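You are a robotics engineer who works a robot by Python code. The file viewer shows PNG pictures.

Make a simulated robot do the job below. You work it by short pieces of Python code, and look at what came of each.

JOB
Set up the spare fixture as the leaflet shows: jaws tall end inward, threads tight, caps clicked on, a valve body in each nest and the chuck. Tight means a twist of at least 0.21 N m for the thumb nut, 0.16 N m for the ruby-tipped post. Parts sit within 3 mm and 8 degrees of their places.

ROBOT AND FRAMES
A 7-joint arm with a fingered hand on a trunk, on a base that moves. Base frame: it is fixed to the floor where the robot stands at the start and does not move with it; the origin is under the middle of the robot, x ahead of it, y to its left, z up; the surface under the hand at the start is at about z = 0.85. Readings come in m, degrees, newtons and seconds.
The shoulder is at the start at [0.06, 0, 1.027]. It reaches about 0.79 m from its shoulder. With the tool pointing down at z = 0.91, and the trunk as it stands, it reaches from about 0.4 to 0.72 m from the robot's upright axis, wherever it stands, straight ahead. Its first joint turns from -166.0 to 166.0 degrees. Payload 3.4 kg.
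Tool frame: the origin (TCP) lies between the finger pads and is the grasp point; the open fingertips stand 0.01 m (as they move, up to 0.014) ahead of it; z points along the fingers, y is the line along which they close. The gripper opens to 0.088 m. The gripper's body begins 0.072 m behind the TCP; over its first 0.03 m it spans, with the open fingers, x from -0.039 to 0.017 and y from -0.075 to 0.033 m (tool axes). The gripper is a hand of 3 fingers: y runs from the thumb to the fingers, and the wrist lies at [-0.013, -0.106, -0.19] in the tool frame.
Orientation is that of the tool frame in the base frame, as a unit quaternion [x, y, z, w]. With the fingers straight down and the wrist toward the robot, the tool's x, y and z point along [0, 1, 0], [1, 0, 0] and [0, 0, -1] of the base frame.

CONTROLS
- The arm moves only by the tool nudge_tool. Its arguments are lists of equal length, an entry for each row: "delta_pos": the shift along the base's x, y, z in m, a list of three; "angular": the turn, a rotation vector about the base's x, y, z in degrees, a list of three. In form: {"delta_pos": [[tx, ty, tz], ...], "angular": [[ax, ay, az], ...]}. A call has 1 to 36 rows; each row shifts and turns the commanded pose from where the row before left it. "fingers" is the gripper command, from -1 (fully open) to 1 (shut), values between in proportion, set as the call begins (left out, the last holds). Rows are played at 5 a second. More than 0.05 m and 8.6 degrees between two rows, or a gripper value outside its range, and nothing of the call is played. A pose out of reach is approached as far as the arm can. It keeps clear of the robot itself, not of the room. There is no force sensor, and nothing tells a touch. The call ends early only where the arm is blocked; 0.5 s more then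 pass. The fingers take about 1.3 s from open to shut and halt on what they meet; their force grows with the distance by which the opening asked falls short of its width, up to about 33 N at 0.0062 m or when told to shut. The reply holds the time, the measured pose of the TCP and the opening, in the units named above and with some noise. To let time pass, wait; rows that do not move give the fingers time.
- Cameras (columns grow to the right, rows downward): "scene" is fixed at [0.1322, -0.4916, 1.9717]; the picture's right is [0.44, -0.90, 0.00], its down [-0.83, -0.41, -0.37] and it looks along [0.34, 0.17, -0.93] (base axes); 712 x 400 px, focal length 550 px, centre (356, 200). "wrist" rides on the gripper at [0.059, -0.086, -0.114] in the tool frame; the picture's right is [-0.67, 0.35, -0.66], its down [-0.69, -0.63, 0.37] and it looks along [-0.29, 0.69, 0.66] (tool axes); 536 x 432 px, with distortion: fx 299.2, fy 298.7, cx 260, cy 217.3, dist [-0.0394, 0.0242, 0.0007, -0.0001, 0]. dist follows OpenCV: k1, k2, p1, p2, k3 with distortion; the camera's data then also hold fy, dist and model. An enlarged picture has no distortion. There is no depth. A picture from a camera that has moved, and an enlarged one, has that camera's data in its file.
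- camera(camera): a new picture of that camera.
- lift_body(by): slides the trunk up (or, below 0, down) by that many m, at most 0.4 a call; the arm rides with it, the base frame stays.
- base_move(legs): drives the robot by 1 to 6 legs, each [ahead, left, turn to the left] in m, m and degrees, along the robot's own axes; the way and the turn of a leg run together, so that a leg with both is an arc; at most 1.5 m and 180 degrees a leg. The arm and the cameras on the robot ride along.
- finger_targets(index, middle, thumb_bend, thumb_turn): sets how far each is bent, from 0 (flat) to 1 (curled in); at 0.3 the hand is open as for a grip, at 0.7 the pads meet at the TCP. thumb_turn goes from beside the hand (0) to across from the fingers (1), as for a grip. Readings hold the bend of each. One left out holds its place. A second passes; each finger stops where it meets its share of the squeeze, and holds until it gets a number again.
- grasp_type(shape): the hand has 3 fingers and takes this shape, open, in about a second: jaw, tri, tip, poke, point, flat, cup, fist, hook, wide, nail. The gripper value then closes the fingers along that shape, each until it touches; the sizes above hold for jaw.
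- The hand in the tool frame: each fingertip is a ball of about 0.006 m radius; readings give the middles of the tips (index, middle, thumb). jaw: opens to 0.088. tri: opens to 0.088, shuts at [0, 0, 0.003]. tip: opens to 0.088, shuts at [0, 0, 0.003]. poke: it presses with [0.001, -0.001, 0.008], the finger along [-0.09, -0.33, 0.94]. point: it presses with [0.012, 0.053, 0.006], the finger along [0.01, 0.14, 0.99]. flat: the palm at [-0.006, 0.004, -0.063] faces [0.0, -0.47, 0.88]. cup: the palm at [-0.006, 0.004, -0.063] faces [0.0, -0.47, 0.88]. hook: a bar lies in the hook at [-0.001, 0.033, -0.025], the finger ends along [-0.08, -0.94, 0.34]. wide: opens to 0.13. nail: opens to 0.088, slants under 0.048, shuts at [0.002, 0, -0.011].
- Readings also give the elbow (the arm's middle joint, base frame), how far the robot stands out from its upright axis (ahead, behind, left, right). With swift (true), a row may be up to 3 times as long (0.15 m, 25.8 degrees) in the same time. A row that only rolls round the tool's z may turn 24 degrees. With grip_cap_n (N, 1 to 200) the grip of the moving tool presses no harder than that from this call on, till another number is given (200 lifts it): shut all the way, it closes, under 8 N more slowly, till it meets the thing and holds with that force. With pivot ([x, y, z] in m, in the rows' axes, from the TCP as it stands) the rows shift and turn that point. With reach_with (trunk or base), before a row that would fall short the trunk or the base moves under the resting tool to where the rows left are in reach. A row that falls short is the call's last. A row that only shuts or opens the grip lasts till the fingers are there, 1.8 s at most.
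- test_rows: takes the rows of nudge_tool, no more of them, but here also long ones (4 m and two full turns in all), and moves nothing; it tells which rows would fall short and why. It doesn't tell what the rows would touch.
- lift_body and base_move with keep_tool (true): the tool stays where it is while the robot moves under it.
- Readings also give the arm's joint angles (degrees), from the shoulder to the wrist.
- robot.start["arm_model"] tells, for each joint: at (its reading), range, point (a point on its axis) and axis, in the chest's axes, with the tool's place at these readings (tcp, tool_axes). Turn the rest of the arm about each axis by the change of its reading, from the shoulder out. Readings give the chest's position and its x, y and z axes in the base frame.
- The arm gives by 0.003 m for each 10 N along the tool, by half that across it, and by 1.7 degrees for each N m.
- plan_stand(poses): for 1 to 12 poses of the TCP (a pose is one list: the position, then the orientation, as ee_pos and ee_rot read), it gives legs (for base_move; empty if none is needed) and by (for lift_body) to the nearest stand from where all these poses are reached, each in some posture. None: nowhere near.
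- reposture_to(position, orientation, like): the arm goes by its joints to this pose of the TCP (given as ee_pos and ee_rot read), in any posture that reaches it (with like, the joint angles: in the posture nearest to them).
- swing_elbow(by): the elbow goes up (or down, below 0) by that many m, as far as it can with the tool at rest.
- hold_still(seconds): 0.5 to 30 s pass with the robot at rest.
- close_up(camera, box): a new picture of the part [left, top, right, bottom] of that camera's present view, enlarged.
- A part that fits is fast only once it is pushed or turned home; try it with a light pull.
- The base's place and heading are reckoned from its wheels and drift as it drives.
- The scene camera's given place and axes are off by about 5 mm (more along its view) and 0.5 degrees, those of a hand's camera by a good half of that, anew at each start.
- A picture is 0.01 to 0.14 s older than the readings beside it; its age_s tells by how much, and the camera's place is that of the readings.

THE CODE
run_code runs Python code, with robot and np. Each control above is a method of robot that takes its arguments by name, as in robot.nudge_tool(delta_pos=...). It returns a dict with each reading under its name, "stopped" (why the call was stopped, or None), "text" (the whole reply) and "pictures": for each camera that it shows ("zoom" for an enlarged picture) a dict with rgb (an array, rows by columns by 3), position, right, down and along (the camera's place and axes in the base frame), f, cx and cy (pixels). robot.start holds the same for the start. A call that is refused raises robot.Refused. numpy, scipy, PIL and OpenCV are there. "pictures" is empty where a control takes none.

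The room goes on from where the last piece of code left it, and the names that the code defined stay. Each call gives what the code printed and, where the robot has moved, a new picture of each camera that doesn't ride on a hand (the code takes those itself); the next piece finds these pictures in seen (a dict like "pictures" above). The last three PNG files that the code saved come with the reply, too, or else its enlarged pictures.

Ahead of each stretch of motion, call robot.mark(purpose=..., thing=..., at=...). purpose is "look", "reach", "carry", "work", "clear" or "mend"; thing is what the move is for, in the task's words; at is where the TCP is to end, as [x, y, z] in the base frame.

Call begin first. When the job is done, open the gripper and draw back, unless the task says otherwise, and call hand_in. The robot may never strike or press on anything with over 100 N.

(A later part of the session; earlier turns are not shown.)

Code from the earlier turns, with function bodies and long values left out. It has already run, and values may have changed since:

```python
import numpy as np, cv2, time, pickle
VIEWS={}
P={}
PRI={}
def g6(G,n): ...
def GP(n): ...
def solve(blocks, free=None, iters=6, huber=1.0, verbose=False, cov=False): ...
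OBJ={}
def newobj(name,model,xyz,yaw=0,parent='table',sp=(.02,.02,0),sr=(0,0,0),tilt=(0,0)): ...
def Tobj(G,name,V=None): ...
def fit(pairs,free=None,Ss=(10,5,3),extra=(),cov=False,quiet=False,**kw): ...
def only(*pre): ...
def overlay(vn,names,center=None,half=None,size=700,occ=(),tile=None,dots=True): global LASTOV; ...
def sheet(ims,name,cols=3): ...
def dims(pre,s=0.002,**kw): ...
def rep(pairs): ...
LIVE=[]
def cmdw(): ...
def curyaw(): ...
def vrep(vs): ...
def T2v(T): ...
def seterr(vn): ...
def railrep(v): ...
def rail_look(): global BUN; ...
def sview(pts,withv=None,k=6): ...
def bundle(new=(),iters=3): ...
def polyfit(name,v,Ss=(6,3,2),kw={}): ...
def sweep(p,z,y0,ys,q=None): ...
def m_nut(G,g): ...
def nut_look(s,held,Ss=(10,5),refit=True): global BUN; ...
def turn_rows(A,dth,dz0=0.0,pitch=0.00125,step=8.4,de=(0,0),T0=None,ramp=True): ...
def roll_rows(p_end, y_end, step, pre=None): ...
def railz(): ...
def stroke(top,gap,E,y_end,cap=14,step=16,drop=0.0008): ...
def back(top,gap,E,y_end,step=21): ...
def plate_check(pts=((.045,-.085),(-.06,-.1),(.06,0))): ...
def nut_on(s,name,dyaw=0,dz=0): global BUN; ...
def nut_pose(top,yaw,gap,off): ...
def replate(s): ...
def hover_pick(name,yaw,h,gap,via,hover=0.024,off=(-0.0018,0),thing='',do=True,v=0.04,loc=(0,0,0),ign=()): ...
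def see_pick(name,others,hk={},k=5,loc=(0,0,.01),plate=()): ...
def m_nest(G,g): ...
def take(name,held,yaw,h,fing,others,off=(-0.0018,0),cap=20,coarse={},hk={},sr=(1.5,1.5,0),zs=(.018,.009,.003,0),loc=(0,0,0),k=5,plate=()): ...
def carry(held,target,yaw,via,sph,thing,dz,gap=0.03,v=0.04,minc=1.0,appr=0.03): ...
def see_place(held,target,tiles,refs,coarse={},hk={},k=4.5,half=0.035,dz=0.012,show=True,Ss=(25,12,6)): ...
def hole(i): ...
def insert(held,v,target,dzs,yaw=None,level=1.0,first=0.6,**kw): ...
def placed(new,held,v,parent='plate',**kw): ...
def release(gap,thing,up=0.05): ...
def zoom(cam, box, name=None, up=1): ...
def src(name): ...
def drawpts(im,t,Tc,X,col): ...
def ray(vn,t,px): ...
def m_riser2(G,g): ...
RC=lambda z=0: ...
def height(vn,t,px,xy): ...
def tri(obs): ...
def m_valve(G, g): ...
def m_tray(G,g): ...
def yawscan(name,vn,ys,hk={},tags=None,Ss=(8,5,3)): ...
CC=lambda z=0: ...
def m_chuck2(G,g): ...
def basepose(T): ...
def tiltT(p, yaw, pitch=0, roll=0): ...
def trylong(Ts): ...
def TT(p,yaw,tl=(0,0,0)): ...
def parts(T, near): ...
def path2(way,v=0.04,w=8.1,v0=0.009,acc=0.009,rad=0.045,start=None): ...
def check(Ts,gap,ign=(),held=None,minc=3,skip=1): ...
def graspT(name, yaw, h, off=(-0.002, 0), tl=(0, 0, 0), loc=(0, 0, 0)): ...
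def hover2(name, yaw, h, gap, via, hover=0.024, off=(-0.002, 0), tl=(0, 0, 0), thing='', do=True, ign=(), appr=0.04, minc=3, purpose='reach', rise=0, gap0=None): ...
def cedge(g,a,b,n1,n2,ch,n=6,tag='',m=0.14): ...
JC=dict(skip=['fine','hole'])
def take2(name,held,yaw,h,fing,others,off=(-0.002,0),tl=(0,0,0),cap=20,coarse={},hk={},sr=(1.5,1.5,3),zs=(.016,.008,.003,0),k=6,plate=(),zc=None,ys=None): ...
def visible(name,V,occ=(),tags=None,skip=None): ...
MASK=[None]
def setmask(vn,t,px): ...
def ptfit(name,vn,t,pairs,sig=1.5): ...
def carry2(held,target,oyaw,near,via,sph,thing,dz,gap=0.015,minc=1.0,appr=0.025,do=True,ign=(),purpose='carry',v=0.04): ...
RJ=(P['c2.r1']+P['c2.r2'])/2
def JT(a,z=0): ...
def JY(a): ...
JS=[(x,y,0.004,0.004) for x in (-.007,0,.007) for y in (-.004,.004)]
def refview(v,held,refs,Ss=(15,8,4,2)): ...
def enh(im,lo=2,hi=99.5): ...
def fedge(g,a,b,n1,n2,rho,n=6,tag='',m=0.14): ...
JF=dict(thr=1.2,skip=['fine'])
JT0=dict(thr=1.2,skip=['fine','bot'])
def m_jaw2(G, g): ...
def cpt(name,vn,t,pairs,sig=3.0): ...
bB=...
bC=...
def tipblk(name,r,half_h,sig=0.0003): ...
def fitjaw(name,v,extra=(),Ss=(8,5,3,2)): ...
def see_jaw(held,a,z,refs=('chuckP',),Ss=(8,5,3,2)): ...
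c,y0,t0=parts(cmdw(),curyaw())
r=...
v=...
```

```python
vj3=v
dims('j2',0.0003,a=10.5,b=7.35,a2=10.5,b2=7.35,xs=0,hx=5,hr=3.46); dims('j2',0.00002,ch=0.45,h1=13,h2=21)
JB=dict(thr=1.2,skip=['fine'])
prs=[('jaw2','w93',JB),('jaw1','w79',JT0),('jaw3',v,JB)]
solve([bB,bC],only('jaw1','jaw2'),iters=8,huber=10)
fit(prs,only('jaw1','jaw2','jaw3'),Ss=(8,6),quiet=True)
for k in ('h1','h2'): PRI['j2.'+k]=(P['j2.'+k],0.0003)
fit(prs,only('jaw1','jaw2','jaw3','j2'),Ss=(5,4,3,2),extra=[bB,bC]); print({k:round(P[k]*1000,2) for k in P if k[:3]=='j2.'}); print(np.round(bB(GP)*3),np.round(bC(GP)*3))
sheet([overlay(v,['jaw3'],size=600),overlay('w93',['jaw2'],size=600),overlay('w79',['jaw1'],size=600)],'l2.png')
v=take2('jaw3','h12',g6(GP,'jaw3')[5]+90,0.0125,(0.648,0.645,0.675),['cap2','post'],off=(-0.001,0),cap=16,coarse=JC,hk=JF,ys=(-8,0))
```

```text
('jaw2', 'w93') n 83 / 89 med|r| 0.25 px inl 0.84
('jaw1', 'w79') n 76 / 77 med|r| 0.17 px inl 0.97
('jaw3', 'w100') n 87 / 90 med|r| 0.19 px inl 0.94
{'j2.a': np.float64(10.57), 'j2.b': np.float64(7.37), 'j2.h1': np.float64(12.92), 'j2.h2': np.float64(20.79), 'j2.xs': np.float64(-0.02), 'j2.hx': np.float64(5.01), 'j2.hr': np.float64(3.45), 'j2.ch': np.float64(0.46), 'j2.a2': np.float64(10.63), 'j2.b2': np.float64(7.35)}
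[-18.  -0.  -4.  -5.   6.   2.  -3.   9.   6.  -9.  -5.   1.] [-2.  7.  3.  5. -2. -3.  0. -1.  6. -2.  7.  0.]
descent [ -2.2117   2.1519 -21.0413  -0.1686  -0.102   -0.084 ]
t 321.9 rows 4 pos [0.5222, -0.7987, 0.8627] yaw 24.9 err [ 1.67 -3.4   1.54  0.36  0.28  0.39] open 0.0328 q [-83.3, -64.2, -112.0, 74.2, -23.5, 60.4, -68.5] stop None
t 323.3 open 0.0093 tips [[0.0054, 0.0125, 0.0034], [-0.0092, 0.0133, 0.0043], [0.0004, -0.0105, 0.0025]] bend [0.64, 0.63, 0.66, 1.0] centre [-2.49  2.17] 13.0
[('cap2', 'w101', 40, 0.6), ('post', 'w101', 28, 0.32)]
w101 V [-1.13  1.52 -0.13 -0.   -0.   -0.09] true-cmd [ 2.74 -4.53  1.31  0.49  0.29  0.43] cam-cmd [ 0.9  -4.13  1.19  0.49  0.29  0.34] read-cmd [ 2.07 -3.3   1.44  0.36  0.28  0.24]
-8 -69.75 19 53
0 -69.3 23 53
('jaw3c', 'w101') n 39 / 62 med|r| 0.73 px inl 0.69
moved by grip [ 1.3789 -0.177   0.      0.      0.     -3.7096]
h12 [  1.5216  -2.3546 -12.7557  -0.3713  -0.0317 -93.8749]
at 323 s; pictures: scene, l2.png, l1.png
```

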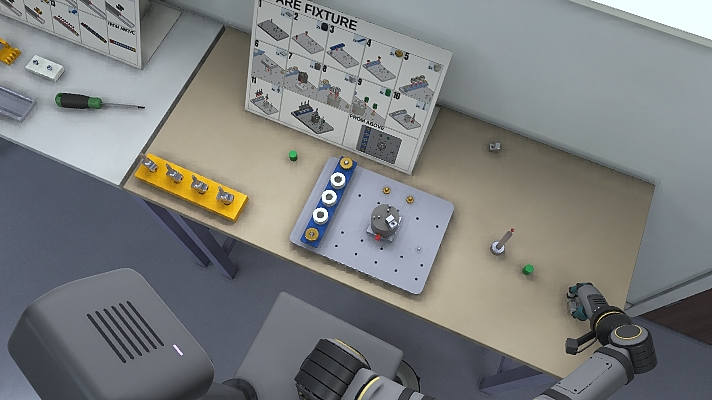

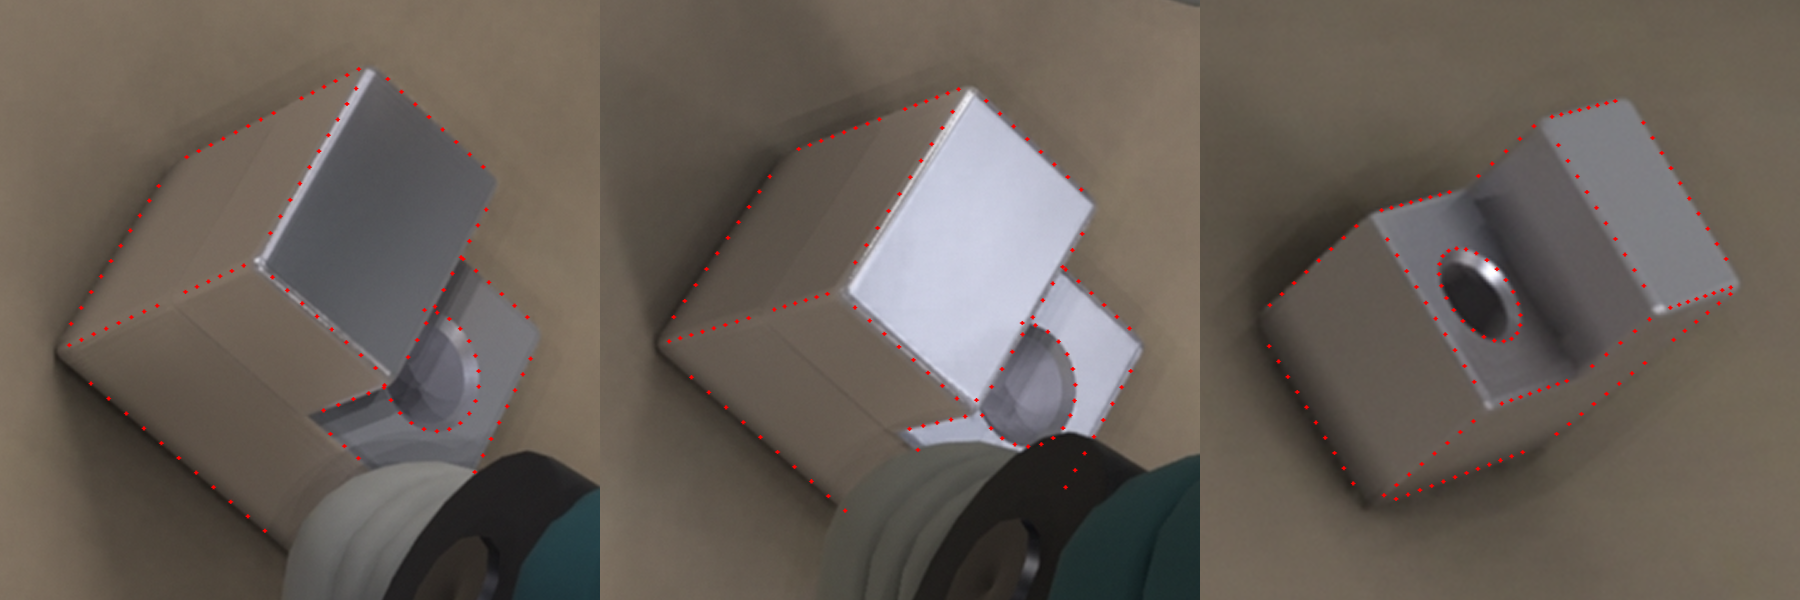

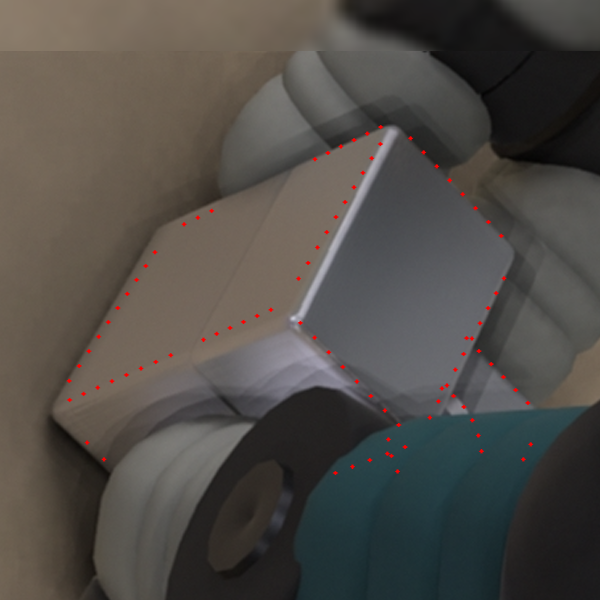

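```python
setmask(v,dict(LASTOV),[(95,560),(97,470),(133,430),(190,415),(253,417),(298,387),(347,385),(400,422),(470,407),(610,400),(680,300),(800,150),(900,150),(900,900),(300,760),(70,620)])
for i in (3,4,5): PRI['h12.%d'%i]=(P['h12.%d'%i],6.0)
fitjaw('h12',v,Ss=(15,10,6,4,3,2)); print(T2v(Tobj(GP,'h12',VIEWS[v])))
sheet([overlay(v,['h12'],size=700)],'l1.png')
c,y0,t0=parts(cmdw(),curyaw())
viaB=[(c+[-0.005,0.005,0.06],y0+3,t0),(np.array([.47,-.62,.965]),55),(np.array([.50,-.44,.985]),85)]
carry2('h12',JT(0,0.0145),JY(0),93,viaB,JS,'second jaw',0.0145,appr=0.022,do=False)
```

```text
('h12', 'w101') n 46 / 46 med|r| 0.11 px inl 1.00
h12 [  1.0933  -1.6988 -12.4117   1.7245   0.5621 -91.2254] tips local [[-7.6, 11.2, 8.9], [7.0, 12.3, 8.5], [-2.1, -11.7, 9.7]]
(array([ 0.5265, -0.7994,  0.85  ]), np.float64(-66.49006824238236), array([1.6549, 1.4164]))
tool [ 0.5241 -0.3803  0.9507] 94.04959494789028 [-1.7245 -0.5621 -0.    ]
[('chuckP', (3.6, 15, 51)), ('jawA', (6.9, 15, 24)), ('table', (22.3, 0, 52)), ('plate', (42.8, 15, 48)), ('post', (50.1, 5, 18))] 0.384 0.497
17 every row is in reach
NOT RUN
at 323 s; pictures: scene, l1.png
```

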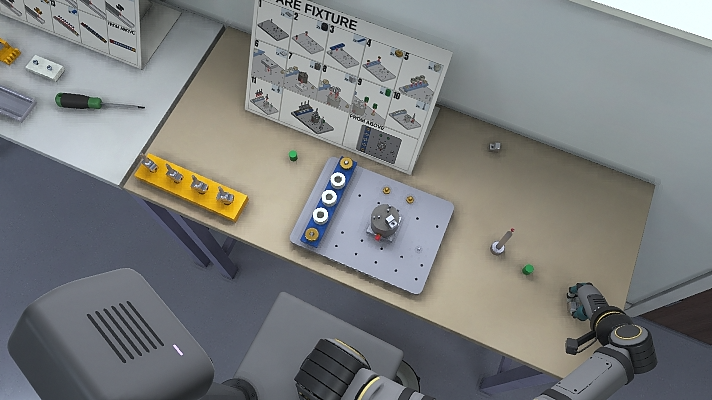

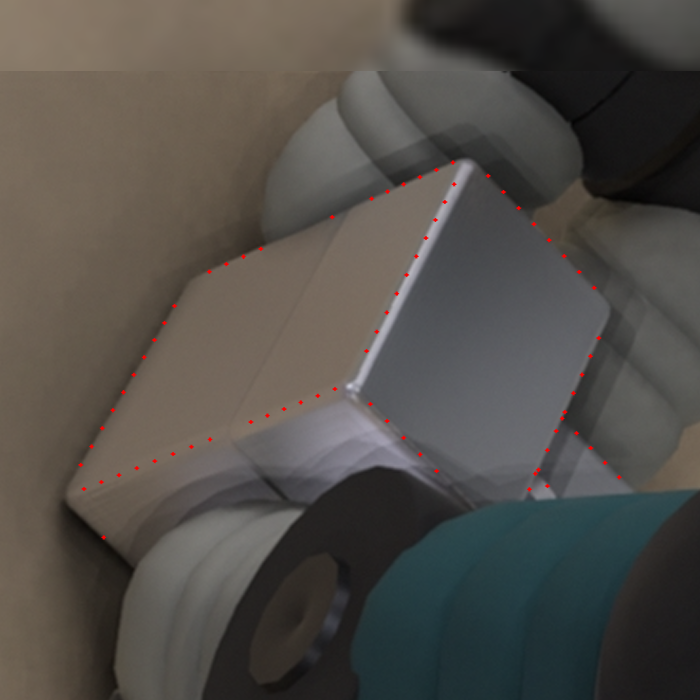

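```python
r=carry2('h12',JT(0,0.0138),JY(0),93,viaB,JS,'second jaw',0.0138,appr=0.022)
v=see_jaw('h12',0,0.0138,Ss=(15,10,6,4,3,2))
```

```text
tool [ 0.5241 -0.3803  0.95  ] 94.04959494789028 [-1.7245 -0.5621 -0.    ]
[('chuckP', (2.9, 15, 51)), ('jawA', (6.8, 15, 24)), ('table', (22.3, 0, 52)), ('plate', (42.1, 15, 48)), ('post', (50.1, 5, 18))] 0.384 0.497
17 every row is in reach
t 327.2 rows 17 pos [0.5222, -0.3814, 0.9495] yaw 94.5 err [ 2.37 -2.35  1.21 -0.21  0.37  0.22] open 0.009 q [-102.3, -47.1, -87.8, 108.4, -11.2, 66.3, -78.7] stop None
[[0.0037, 0.0121, 0.003], [-0.0084, 0.0128, 0.0041], [0.0, -0.011, 0.002]] elbow [0.2516, -0.6089, 1.1746]
[('plate', 'w102', 165, 0.67), ('chuckP', 'w102', 149, 0.77)]
w102 V [ 1.07  0.41 -0.55  0.29 -0.15 -0.07] true-cmd [ 2.36 -2.48  2.1  -0.47  0.22  0.19] cam-cmd [ 3.47 -2.79  1.58 -0.2   0.39  0.13] read-cmd [ 2.37 -2.35  1.21 -0.21  0.37  0.22]
('h12', 'w102') n 47 / 47 med|r| 0.65 px inl 0.81
h12 [  0.6891  -1.8214 -12.102    1.8887   1.3107 -92.7847] tips local [[-6.4, 10.9, 9.2], [5.7, 12.2, 8.5], [-1.6, -12.0, 9.8]]
held - target [ 1.2513 -0.2675  0.3972] yaw -1.3801626181232507 tilt [-1.2314  0.3316]
at 327 s; pictures: scene, l1.png
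```

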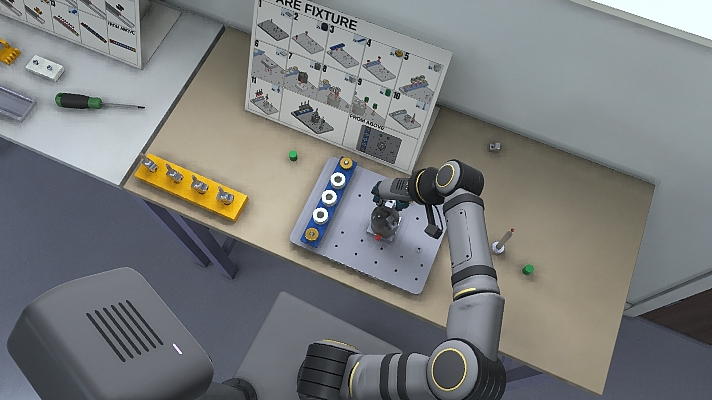

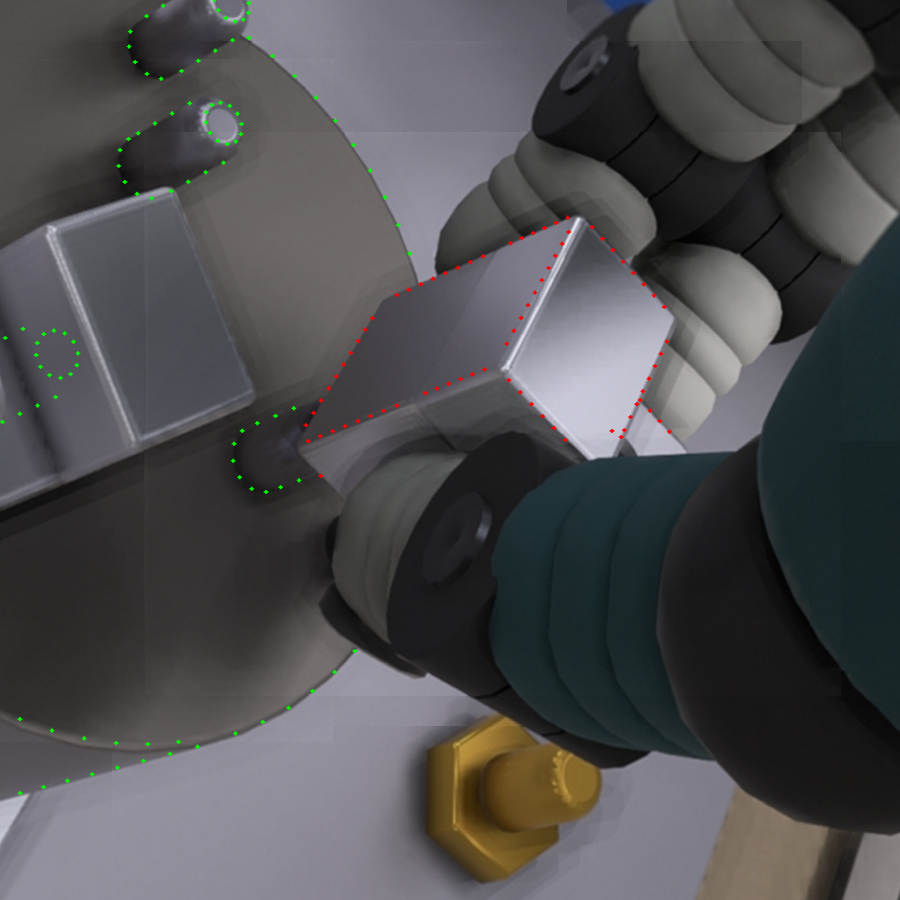

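```python
tq=dict(LASTOV)
bD=cpt('h12',v,tq,[((-1,-1,2),(505,371)),((-1,1,2),(578,219)),((0,1,2),(672,320)),((-1,-1,0),(303,450)),((-1,1,0),(384,302))],sig=1.5)
solve([bD,tipblk('h12',VIEWS[v]['read'],'y',0.0001)],only('h12'),iters=10,huber=20); print(g6(GP,'h12')*[1e3,1e3,1e3,1,1,1],np.round(bD(GP)*1.5))
fitjaw('h12',v,[],Ss=(3,2,2)); print(np.round(bD(GP)*1.5))
onp=[o for o in LIVE if OBJ[o]['parent']!='table']
for i in (3,4,5): PRI['V%s.%d'%(v,i)]=(0,0.15)
prs=[('plate',v,dict(skip=['foot'],occ=['h12']+onp)),('chuckP',v,dict(occ=['h12']+onp,thr=1.5,skip=['pinb','bot'])),('jawA',v,JT0)]
fit(prs,only('V'+v,'jawA'),Ss=(5,3,2)); vrep([v]); print(g6(GP,'jawA')*[1e3,1e3,1e3,1,1,1]); seterr(v)
p,y,t=T2v(Tobj(GP,'h12',VIEWS[v])); print('held - target',(p-JT(0,0.0138))*1000,y-JY(0),t)
sheet([overlay(v,['h12','chuckP','jawA','plate'],size=1100,center=JT(0,0.0)+[-.02,0,0],half=0.075,occ=['h12']+onp)],'l1.png')
```

```text
[  0.5988  -1.8434 -11.8631   2.5151   1.68   -91.0154] [-2.  1.  3. -3.  6. -0. -5.  3. -1.  1.]
('h12', 'w102') n 44 / 46 med|r| 0.15 px inl 1.00
h12 [  0.612   -1.705  -11.743    2.268    0.8079 -91.4519] tips local [[-6.0, 11.2, 8.7], [6.1, 12.2, 8.1], [-1.8, -11.8, 9.5]]
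[-7.  1.  2. -3.  5.  1. -7. -0. -0. -1.]
('plate', 'w102') n 164 / 173 med|r| 0.58 px inl 0.70
('chuckP', 'w102') n 110 / 121 med|r| 0.61 px inl 0.75
('jawA', 'w102') n 75 / 92 med|r| 0.63 px inl 0.61
w102 V [ 1.08  0.56 -0.56  0.44 -0.14 -0.04] true-cmd [ 2.34 -2.33  2.12 -0.63  0.22  0.16] cam-cmd [ 3.47 -2.79  1.58 -0.2   0.39  0.13] read-cmd [ 2.37 -2.35  1.21 -0.21  0.37  0.22]
[  -8.7447  -15.1724   41.982     0.        0.     -118.4823]
held - target [ 1.1136 -0.2427  0.7647] -0.07946764820101127 [-0.9118  0.7391]
at 327 s; pictures: l1.png
```

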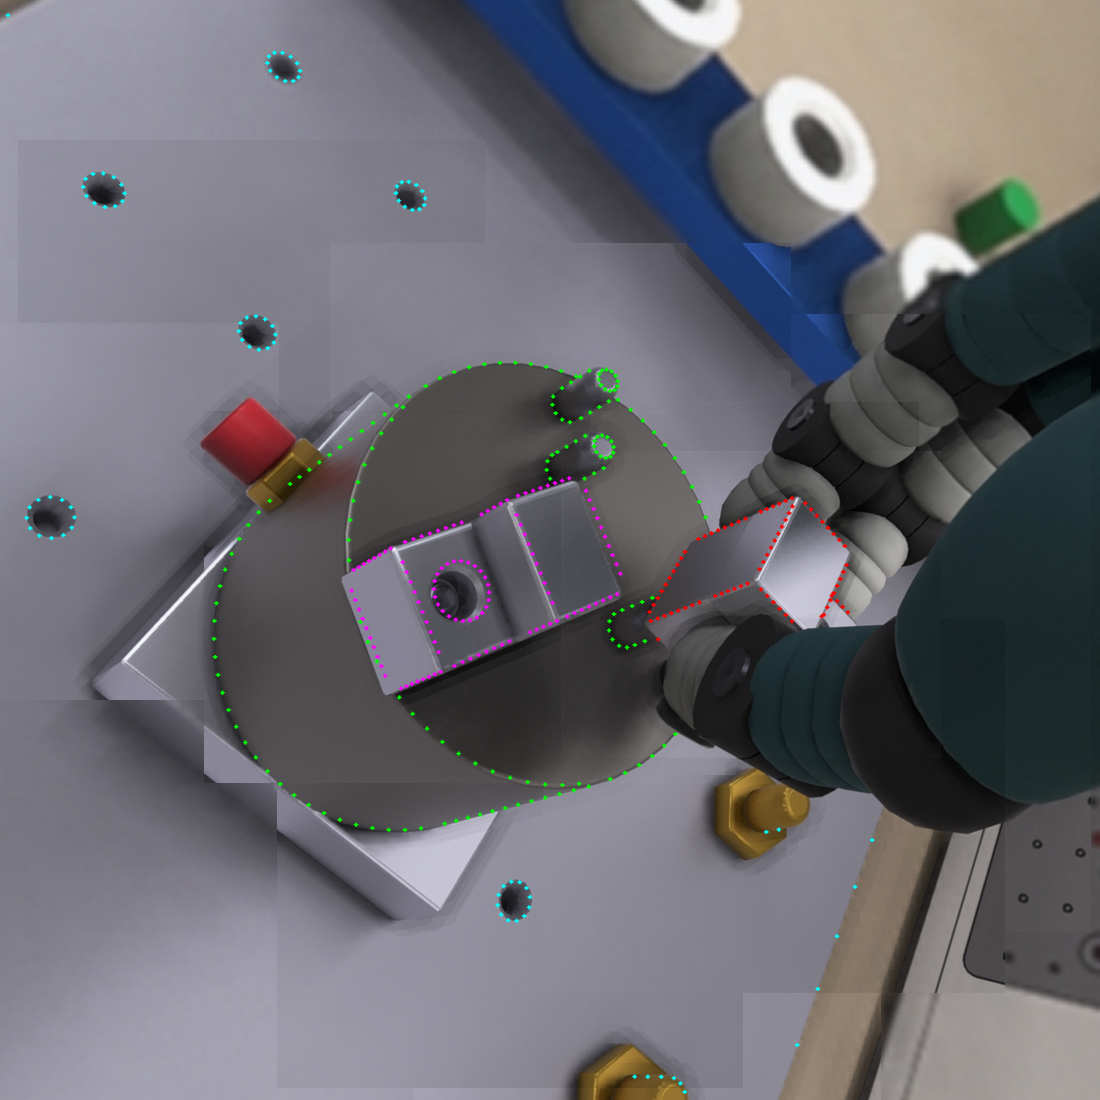

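```python
vs=['w96','w97','w98',v]; hs={'w96':'h11','w97':'h11','w98':'h11',v:'h12'}
for i in (3,4,5): PRI['V%s.%d'%(v,i)]=(0,0.07); P['V%s.%d'%(v,i)]=0
ons=lambda n:[o for o in onp if o!='jawA' or n==v]
pp=[('plate',n,dict(skip=['foot'],occ=[hs[n]]+ons(n))) for n in vs]
fit(pp,only(*['V'+n for n in vs]),Ss=(8,4,2)); vrep(vs)
for i in (0,1,2): PRI['chuckP.%d'%i]=(P['chuckP.%d'%i],0.001)
pc=[('chuckP',n,dict(occ=[hs[n]]+ons(n),thr=1.5,skip=['pinb','bot'])) for n in vs]
fit(pc,only('chuckP'),Ss=(10,6,4,2)); print(g6(GP,'chuckP')*[1e3,1e3,1e3,1,1,1])
fit(pp+pc,only('chuckP',*['V'+n for n in vs]),Ss=(3,2)); print(g6(GP,'chuckP')*[1e3,1e3,1e3,1,1,1]); vrep(vs); seterr(v)
newobj('jawA','jaw2',[RJ*np.cos(np.radians(-120)),RJ*np.sin(np.radians(-120)),P['c2.h']],-120,'chuckP',sp=(.0007,.0007,.0002),sr=(0,0,2))
fit([('jawA',v,JB)],only('jawA'),Ss=(12,8,4,2)); print(g6(GP,'jawA')*[1e3,1e3,1e3,1,1,1])
p,y,t=T2v(Tobj(GP,'h12',VIEWS[v])); print('held - target',(p-JT(0,0.0138))*1000,y-JY(0),t)
sheet([overlay(v,['h12','chuckP','jawA','plate'],size=1100,center=JT(0,0.0)+[-.02,0,0],half=0.05,occ=['h12']+onp)],'l1.png')
```

```text
('plate', 'w96') n 195 / 203 med|r| 0.46 px inl 0.92
('plate', 'w97') n 176 / 186 med|r| 0.46 px inl 0.82
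('plate', 'w98') n 179 / 187 med|r| 0.42 px inl 0.85
('plate', 'w102') n 168 / 174 med|r| 0.31 px inl 0.90
w96 V [-0.27 -0.87 -0.53 -0.03 -0.01  0.02] true-cmd [ 1.19 -3.83  1.39  0.48  0.08  0.26] cam-cmd [ 2.06 -3.68  0.79  0.5   0.1   0.28] read-cmd [ 1.61 -3.07  1.75  0.49  0.03  0.2 ]
w97 V [ 0.94  1.43  0.86  0.   -0.05 -0.05] true-cmd [ 1.22 -4.15  0.83 -0.03 -0.09  0.3 ] cam-cmd [-0.51 -4.32  1.58  0.02 -0.12  0.25] read-cmd [ 1.71 -2.84  1.73 -0.08 -0.02  0.34]
w98 V [ 0.5   0.59  0.43 -0.03  0.02  0.01] true-cmd [ 1.64 -3.99  1.23  0.37  0.03  0.44] cam-cmd [ 0.88 -4.17  1.63  0.37  0.07  0.44] read-cmd [ 2.66 -2.88  1.33  0.37 -0.04  0.45]
w102 V [ 0.91 -0.17 -0.37  0.05 -0.07 -0.03] true-cmd [ 2.57 -3.04  1.92 -0.24  0.31  0.16] cam-cmd [ 3.47 -2.79  1.58 -0.2   0.39  0.13] read-cmd [ 2.37 -2.35  1.21 -0.21  0.37  0.22]
('chuckP', 'w96') n 149 / 162 med|r| 0.81 px inl 0.63
('chuckP', 'w97') n 156 / 163 med|r| 0.53 px inl 0.78
('chuckP', 'w98') n 147 / 153 med|r| 0.45 px inl 0.75
('chuckP', 'w102') n 113 / 120 med|r| 0.93 px inl 0.53
[  0.3173 -25.3733  31.7213   0.       0.      -0.0731]
('plate', 'w96') n 194 / 202 med|r| 0.50 px inl 0.90
('plate', 'w97') n 175 / 186 med|r| 0.45 px inl 0.84
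('plate', 'w98') n 179 / 187 med|r| 0.50 px inl 0.84
('plate', 'w102') n 169 / 174 med|r| 0.31 px inl 0.89
('chuckP', 'w96') n 150 / 162 med|r| 0.64 px inl 0.73
('chuckP', 'w97') n 158 / 163 med|r| 0.41 px inl 0.85
('chuckP', 'w98') n 146 / 153 med|r| 0.40 px inl 0.84
('chuckP', 'w102') n 112 / 120 med|r| 0.48 px inl 0.75
[  0.286  -25.3522  31.8127   0.       0.      -0.0705]
w96 V [-0.33 -0.79 -0.35 -0.06  0.    0.  ] true-cmd [ 1.25 -3.9   1.2   0.49  0.04  0.28] cam-cmd [ 2.06 -3.68  0.79  0.5   0.1   0.28] read-cmd [ 1.61 -3.07  1.75  0.49  0.03  0.2 ]
w97 V [ 0.98  1.51  0.88  0.03 -0.07 -0.06] true-cmd [ 1.32 -4.16  0.82 -0.03 -0.06  0.3 ] cam-cmd [-0.51 -4.32  1.58  0.02 -0.12  0.25] read-cmd [ 1.71 -2.84  1.73 -0.08 -0.02  0.34]
w98 V [ 0.45  0.62  0.43 -0.02  0.04  0.01] true-cmd [ 1.64 -4.05  1.24  0.4   0.04  0.44] cam-cmd [ 0.88 -4.17  1.63  0.37  0.07  0.44] read-cmd [ 2.66 -2.88  1.33  0.37 -0.04  0.45]
w102 V [ 0.95  0.04 -0.26  0.11 -0.09 -0.05] true-cmd [ 2.51 -2.84  1.82 -0.3   0.29  0.17] cam-cmd [ 3.47 -2.79  1.58 -0.2   0.39  0.13] read-cmd [ 2.37 -2.35  1.21 -0.21  0.37  0.22]
('jawA', 'w102') n 94 / 99 med|r| 0.29 px inl 0.84
[  -8.9392  -16.3117   42.1073    0.        0.     -120.2713]
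held - target [ 1.0257 -0.5671  0.9341] -0.1915329756683226 [-0.5807  0.8134]
at 327 s; pictures: l1.png
```

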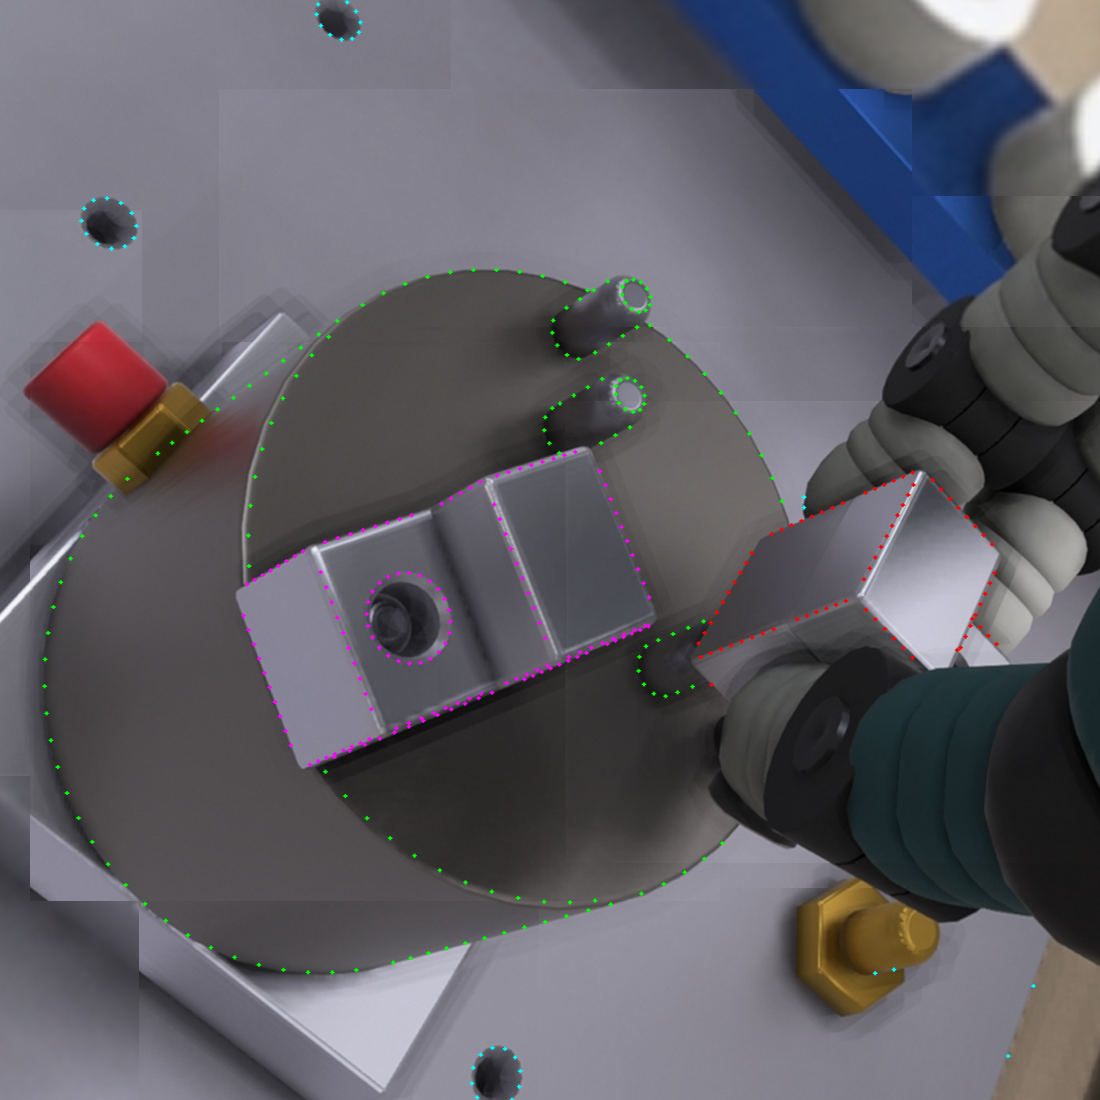

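```python
def refview(v,held,refs,Ss=(15,8,4,2)):
    onp=[o for o in LIVE if OBJ[o]['parent']!='table']
    def op(o): return dict(skip=['fine']) if OBJ[o]['model']=='jaw2' else dict(skip=['pinb','bot']) if o=='chuckP' else {}
    prs=[('plate',v,dict(skip=['foot'],occ=[held]+onp))]+[(o,v,dict(occ=[held,'plate']+onp,thr=1.5,**op(o))) for o in refs]
    fit(prs[:1],only('V'+v),Ss=Ss[:2],quiet=True); fit(prs,only('V'+v),Ss=(5,3,2),quiet=True); rep(prs); vrep([v]); seterr(v); return prs
insert('h12',v,JT(0),[.013,.0113,.0096,.0078,.0055],yaw=JY(0),first=0.8)
v=see_jaw('h12',0,0.0055,refs=('chuckP','jawA'),Ss=(6,4,3,2))
```

```text
t 328.6 rows 5 pos [0.5216, -0.3806, 0.941] yaw 94.9 err [ 2.95 -1.99  1.99 -0.31  0.28  0.5 ] open 0.009 q [-101.6, -48.0, -88.0, 110.4, -11.9, 64.3, -79.9] stop None
[[0.0037, 0.0121, 0.003], [-0.0084, 0.0128, 0.0041], [0.0, -0.011, 0.002]]
[('plate', 'w103', 168, 0.38), ('chuckP', 'w103', 93, 0.54), ('jawA', 'w103', 98, 0.4)]
w103 V [ 0.35 -0.24 -0.43  0.09  0.04 -0.1 ] true-cmd [ 1.9  -2.74  1.33 -0.48  0.16  0.47] cam-cmd [ 2.25 -2.45  0.92 -0.39  0.13  0.37] read-cmd [ 2.95 -1.99  1.99 -0.31  0.28  0.5 ]
('h12', 'w103') n 44 / 46 med|r| 0.22 px inl 0.84
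h12 [  0.3821  -1.5901 -11.8639   2.7848   2.1011 -92.1342] tips local [[-6.1, 11.2, 9.0], [6.0, 12.3, 8.5], [-1.6, -11.8, 9.4]]
held - target [-0.677  -0.1652 -0.621 ] yaw -0.4173554726053794 tilt [-1.515   0.2827]
at 329 s; pictures: scene, l1.png
```

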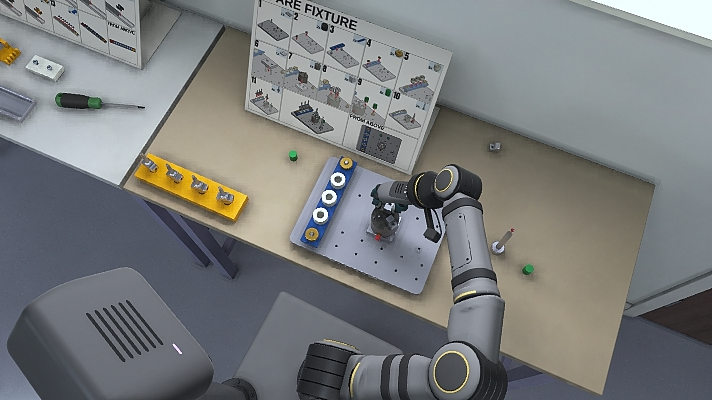

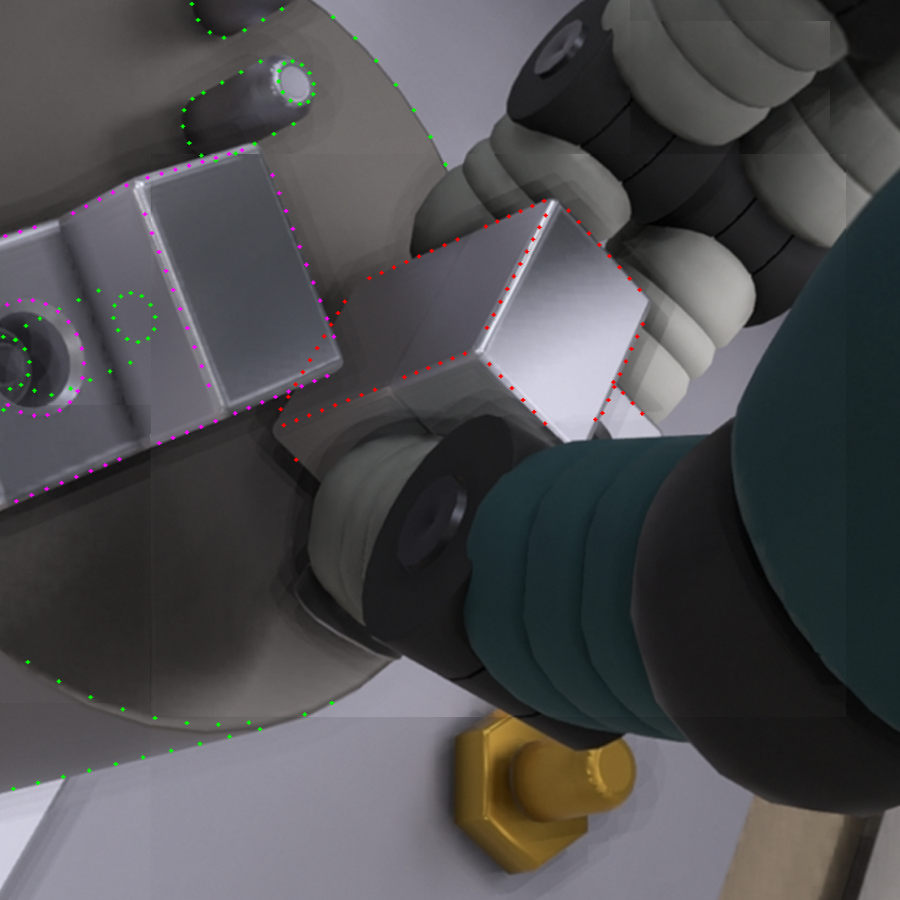

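```python
insert('h12',v,JT(0)+[-0.0003,0,0],[.0032,.0013,.0,-.0007],yaw=JY(0),level=0.4,first=0.7)
v=see_jaw('h12',0,0.0,refs=('chuckP','jawA'),Ss=(6,4,3,2))
```

```text
t 329.7 rows 4 pos [0.5214, -0.3798, 0.9355] yaw 95.0 err [ 2.39 -1.22  2.08 -0.21  0.07  0.09] open 0.009 q [-101.6, -48.9, -88.7, 110.9, -12.2, 63.4, -80.6] stop None
[[0.0037, 0.0121, 0.003], [-0.0084, 0.0128, 0.0041], [0.0, -0.011, 0.002]]
[('plate', 'w104', 166, 0.34), ('chuckP', 'w104', 94, 0.47), ('jawA', 'w104', 92, 0.42)]
w104 V [-0.21  0.24 -0.24  0.1  -0.04 -0.04] true-cmd [ 2.11 -2.94  1.72 -0.42  0.02  0.08] cam-cmd [ 1.94 -3.19  1.47 -0.32  0.07  0.05] read-cmd [ 2.39 -1.22  2.08 -0.21  0.07  0.09]
('h12', 'w104') n 42 / 48 med|r| 0.26 px inl 0.88
h12 [  0.6407  -1.4672 -11.4294   2.322    0.5993 -93.3939] tips local [[-6.2, 11.0, 8.3], [5.9, 12.5, 7.7], [-1.1, -11.8, 9.2]]
held - target [-0.2188  0.0331  0.139 ] yaw -1.6145342560267295 tilt [ 0.6868 -0.3033]
at 330 s; pictures: scene, l1.png
```

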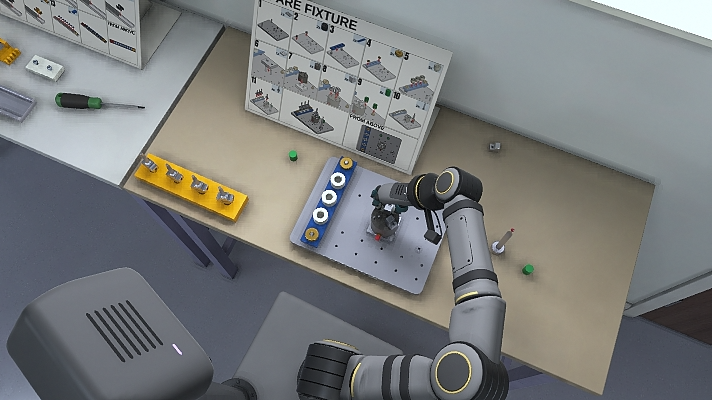

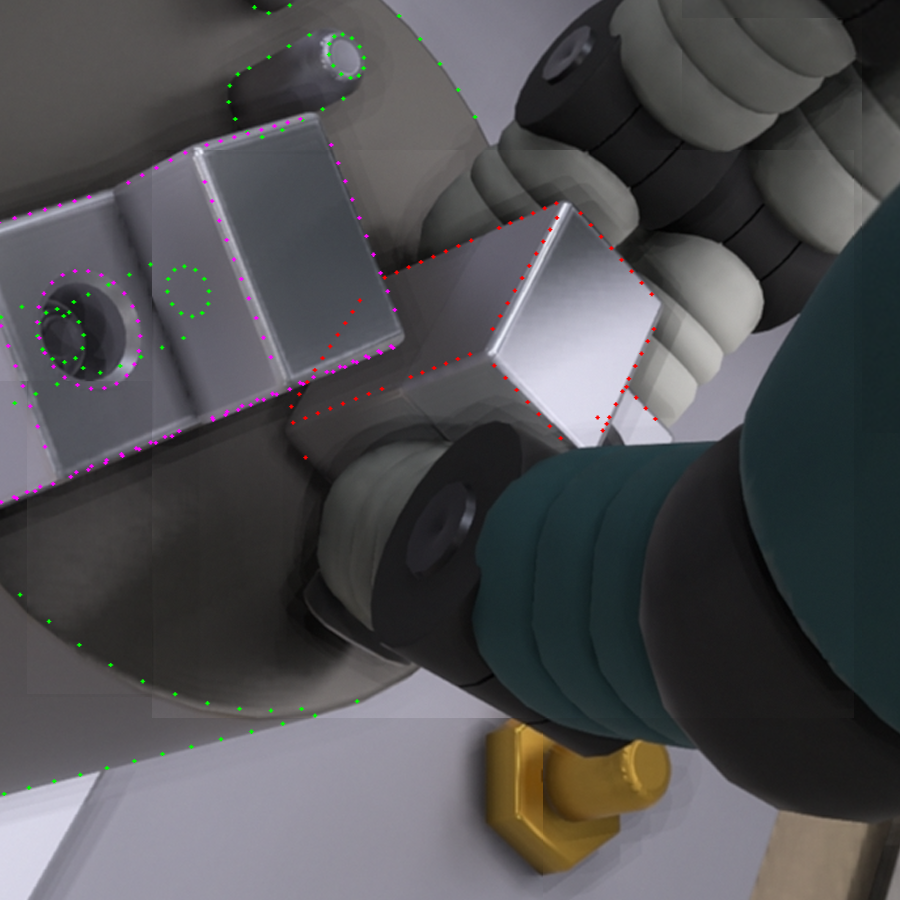

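```python
newobj('jawB','jaw2',[RJ,0,P['c2.h']],0,'chuckP',sp=(.0007,.0007,.0002),sr=(0,0,2)); LIVE.append('jawB'); release(0.030,'second jaw'); MASK[0]=None
c,y0,t0=parts(cmdw(),curyaw())
r=hover2('jaw1',g6(GP,'jaw1')[5]-90,0.0125,0.030,[(c+[0,0,0.045],y0-2,t0),(np.array([.66,-.45,.985]),45),(np.array([.77,-.51,.935]),22)],off=(-0.0015,0),thing='third jaw',appr=0.025,hover=0.022,minc=1,ign=())
if r:
    v=see_pick('jaw1',[],hk=JB,k=6)
```

```text
t 331.4 rows 1 pos [0.5206, -0.3805, 0.9347] yaw 94.8 err [ 1.59 -1.92  1.28 -0.21  0.07 -0.02] open 0.0299 q [-101.6, -48.9, -88.7, 111.0, -12.2, 63.3, -80.6] stop None
tips [[0.0038, 0.0206, 0.0033], [-0.0095, 0.0208, 0.0022], [-0.0004, -0.0226, 0.003]] bend [0.57, 0.57, 0.57, 1.0]
[('jaw1', (9.9, 13, 12)), ('wall', (10.1, 12, 18)), ('jawB', (10.5, 0, 24)), ('jawA', (12.6, 0, 24)), ('chuckP', (22.6, 0, 24))] 0.381 0.54
15 every row is in reach
t 335.0 rows 15 pos [0.7934, -0.5224, 0.8854] yaw 19.1 err [ 2.69 -2.11  2.85  0.04  0.14  0.6 ] open 0.0297 q [-141.0, -64.3, -123.5, 52.4, -36.2, 47.6, -21.8] stop None
elbow [0.3857, -0.5647, 1.0926]
[('jaw1', 'w105', 82, 0.16)]
w105 V [ 0.01 -0.    0.02 -0.01 -0.    0.  ] true-cmd [ 2.93 -3.46  2.07 -0.01  0.18  0.49] cam-cmd [ 2.94 -3.47  2.1  -0.01  0.19  0.49] read-cmd [ 2.69 -2.11  2.85  0.04  0.14  0.6 ]
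jaw1 shift [ 0.218  -0.4027  0.      0.      0.      0.0852]
at 335 s; pictures: scene, l1.png, l2.png
```

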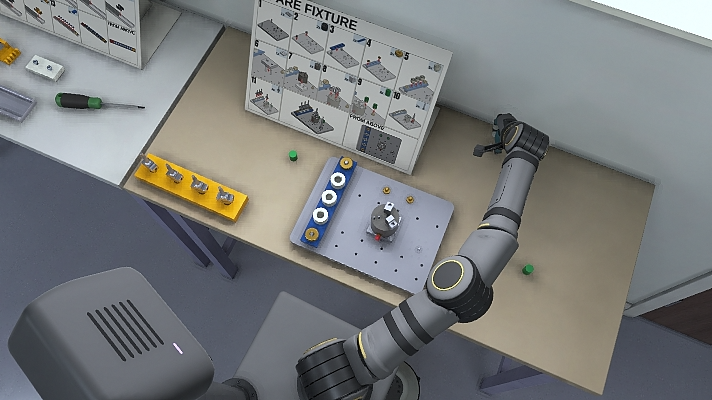

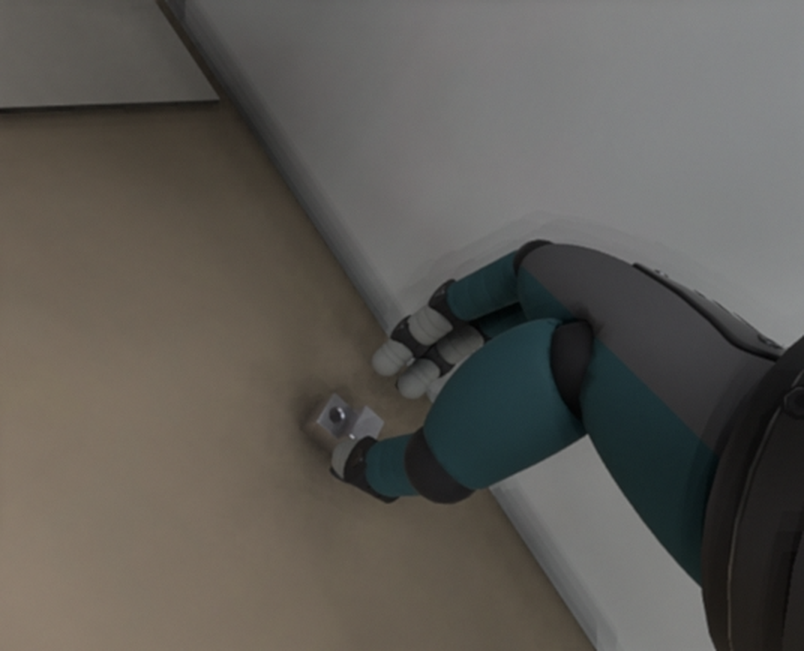

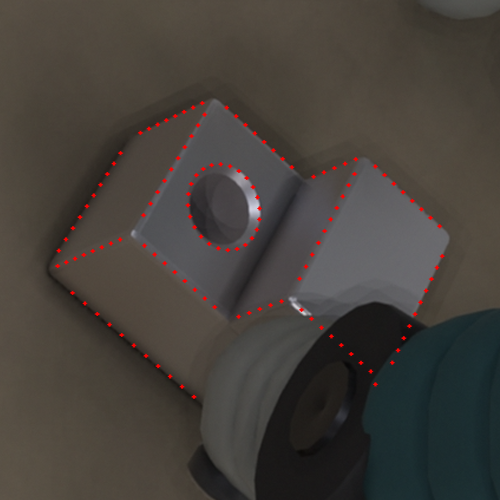

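```python
_fit0=fit
def fit(pairs,*a,**k):
    if not pairs and not k.get('extra'): return None
    return _fit0(pairs,*a,**k)
v=take2('jaw1','h13',g6(GP,'jaw1')[5]-90,0.0125,(0.648,0.645,0.675),[],off=(-0.002,0),cap=16,coarse=JC,hk=JF,ys=(-8,0))
```

```text
descent [ -1.6676   0.8336 -22.0751   0.0117  -0.1762  -0.4092]
t 336.1 rows 4 pos [0.7933, -0.5223, 0.862] yaw 18.6 err [ 4.24 -2.85  1.52  0.    0.48  0.53] open 0.0297 q [-140.3, -65.4, -124.4, 55.3, -37.2, 44.1, -20.6] stop None
t 337.4 open 0.0089 tips [[0.0039, 0.0111, 0.0032], [-0.008, 0.0122, 0.003], [0.0009, -0.0111, 0.0031]] bend [0.65, 0.65, 0.65, 1.0] centre [-3.06  0.74] 12.48
[]
w106 V [0. 0. 0. 0. 0. 0.] true-cmd [ 2.6  -3.4   1.43  0.01  0.32  0.36] cam-cmd [ 2.61 -3.39  1.43  0.    0.32  0.36] read-cmd [ 4.34 -2.85  1.52 -0.06  0.39  0.53]
-8 109.66 32 39
0 110.03 35 41
('jaw1c', 'w106') n 63 / 65 med|r| 0.44 px inl 0.84
moved by grip [ 0.1075 -0.8056  0.      0.      0.      1.5673]
h13 [  0.1725  -2.9743 -11.8521  -0.062   -0.1344  91.7013]
at 337 s; pictures: scene, l1.png
```

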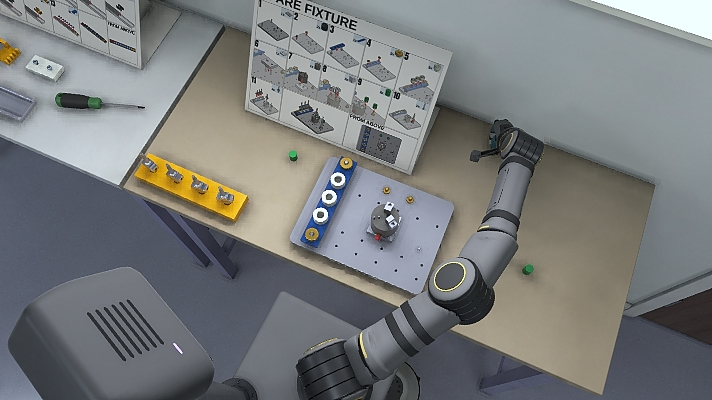

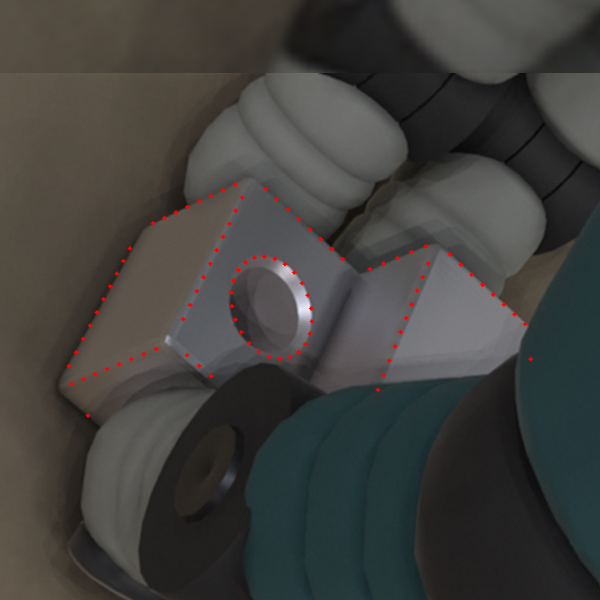

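```python
setmask(v,dict(LASTOV),[(80,500),(84,455),(103,420),(150,393),(210,388),(255,362),(300,366),(325,391),(420,378),(488,374),(516,348),(535,300),(600,195),(800,100),(900,900),(300,760),(60,560)])
for i in (3,4,5): PRI['h13.%d'%i]=(P['h13.%d'%i],5.0)
fitjaw('h13',v,Ss=(8,5,3,2))
c,y0,t0=parts(cmdw(),curyaw())
r=carry2('h13',JT(120,0.0138),JY(120),31,[(c+[-0.008,0.004,0.06],y0+1,t0),(np.array([.66,-.46,.975]),24),(np.array([.52,-.375,.995]),30)],JS,'third jaw',0.0138,appr=0.024,minc=0.5)
if r: v=see_jaw('h13',120,0.0138,refs=('chuckP','jawA','jawB'),Ss=(15,10,6,4,3,2))
```

```text
('h13', 'w106') n 62 / 62 med|r| 0.39 px inl 0.92
h13 [  0.3767  -3.1408 -11.8871  -0.9368  -0.9932  91.2963] tips local [[6.7, -11.0, 8.6], [-5.3, -11.9, 8.6], [4.2, 11.2, 9.0]]
tool [ 0.4962 -0.3621  0.9492] 31.66203309243417 [0.9368 0.9932 0.    ]
[('chuckP', (3.0, 13, 48)), ('jawB', (7.2, 13, 12)), ('jawA', (10.5, 13, 48)), ('wall', (18.5, 0, 18)), ('table', (21.5, 0, 52))] 0.273 0.532
15 every row is in reach
t 341.0 rows 15 pos [0.493, -0.3647, 0.9495] yaw 32.1 err [ 1.13 -3.73  2.09  0.18  0.28  0.24] open 0.0091 q [-62.0, -34.5, -51.1, 137.0, -21.3, 33.2, -8.8] stop None
[[0.0039, 0.0111, 0.0032], [-0.008, 0.0122, 0.003], [-0.0008, -0.0121, 0.0032]] elbow [0.1428, -0.5597, 1.2231]
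[('plate', 'w107', 153, 0.44), ('chuckP', 'w107', 56, 0.81), ('jawA', 'w107', 59, 0.4)]
w107 V [ 0.25 -0.28 -0.66  0.11  0.06 -0.01] true-cmd [ 1.23 -3.97  1.57  0.22  0.26  0.3 ] cam-cmd [ 1.6  -4.03  0.91  0.23  0.14  0.29] read-cmd [ 1.13 -3.73  2.09  0.18  0.28  0.24]
('h13', 'w107') n 62 / 63 med|r| 0.29 px inl 0.94
h13 [  0.046   -3.1162 -11.0026  -0.6454  -1.3341  91.1683] tips local [[6.7, -11.4, 7.6], [-5.2, -12.2, 7.7], [2.5, 11.9, 8.1]]
held - target [-0.2799 -1.3771  0.4467] yaw 0.16599574188867905 tilt [0.6451 0.1278]
at 341 s; pictures: scene, l1.png
```

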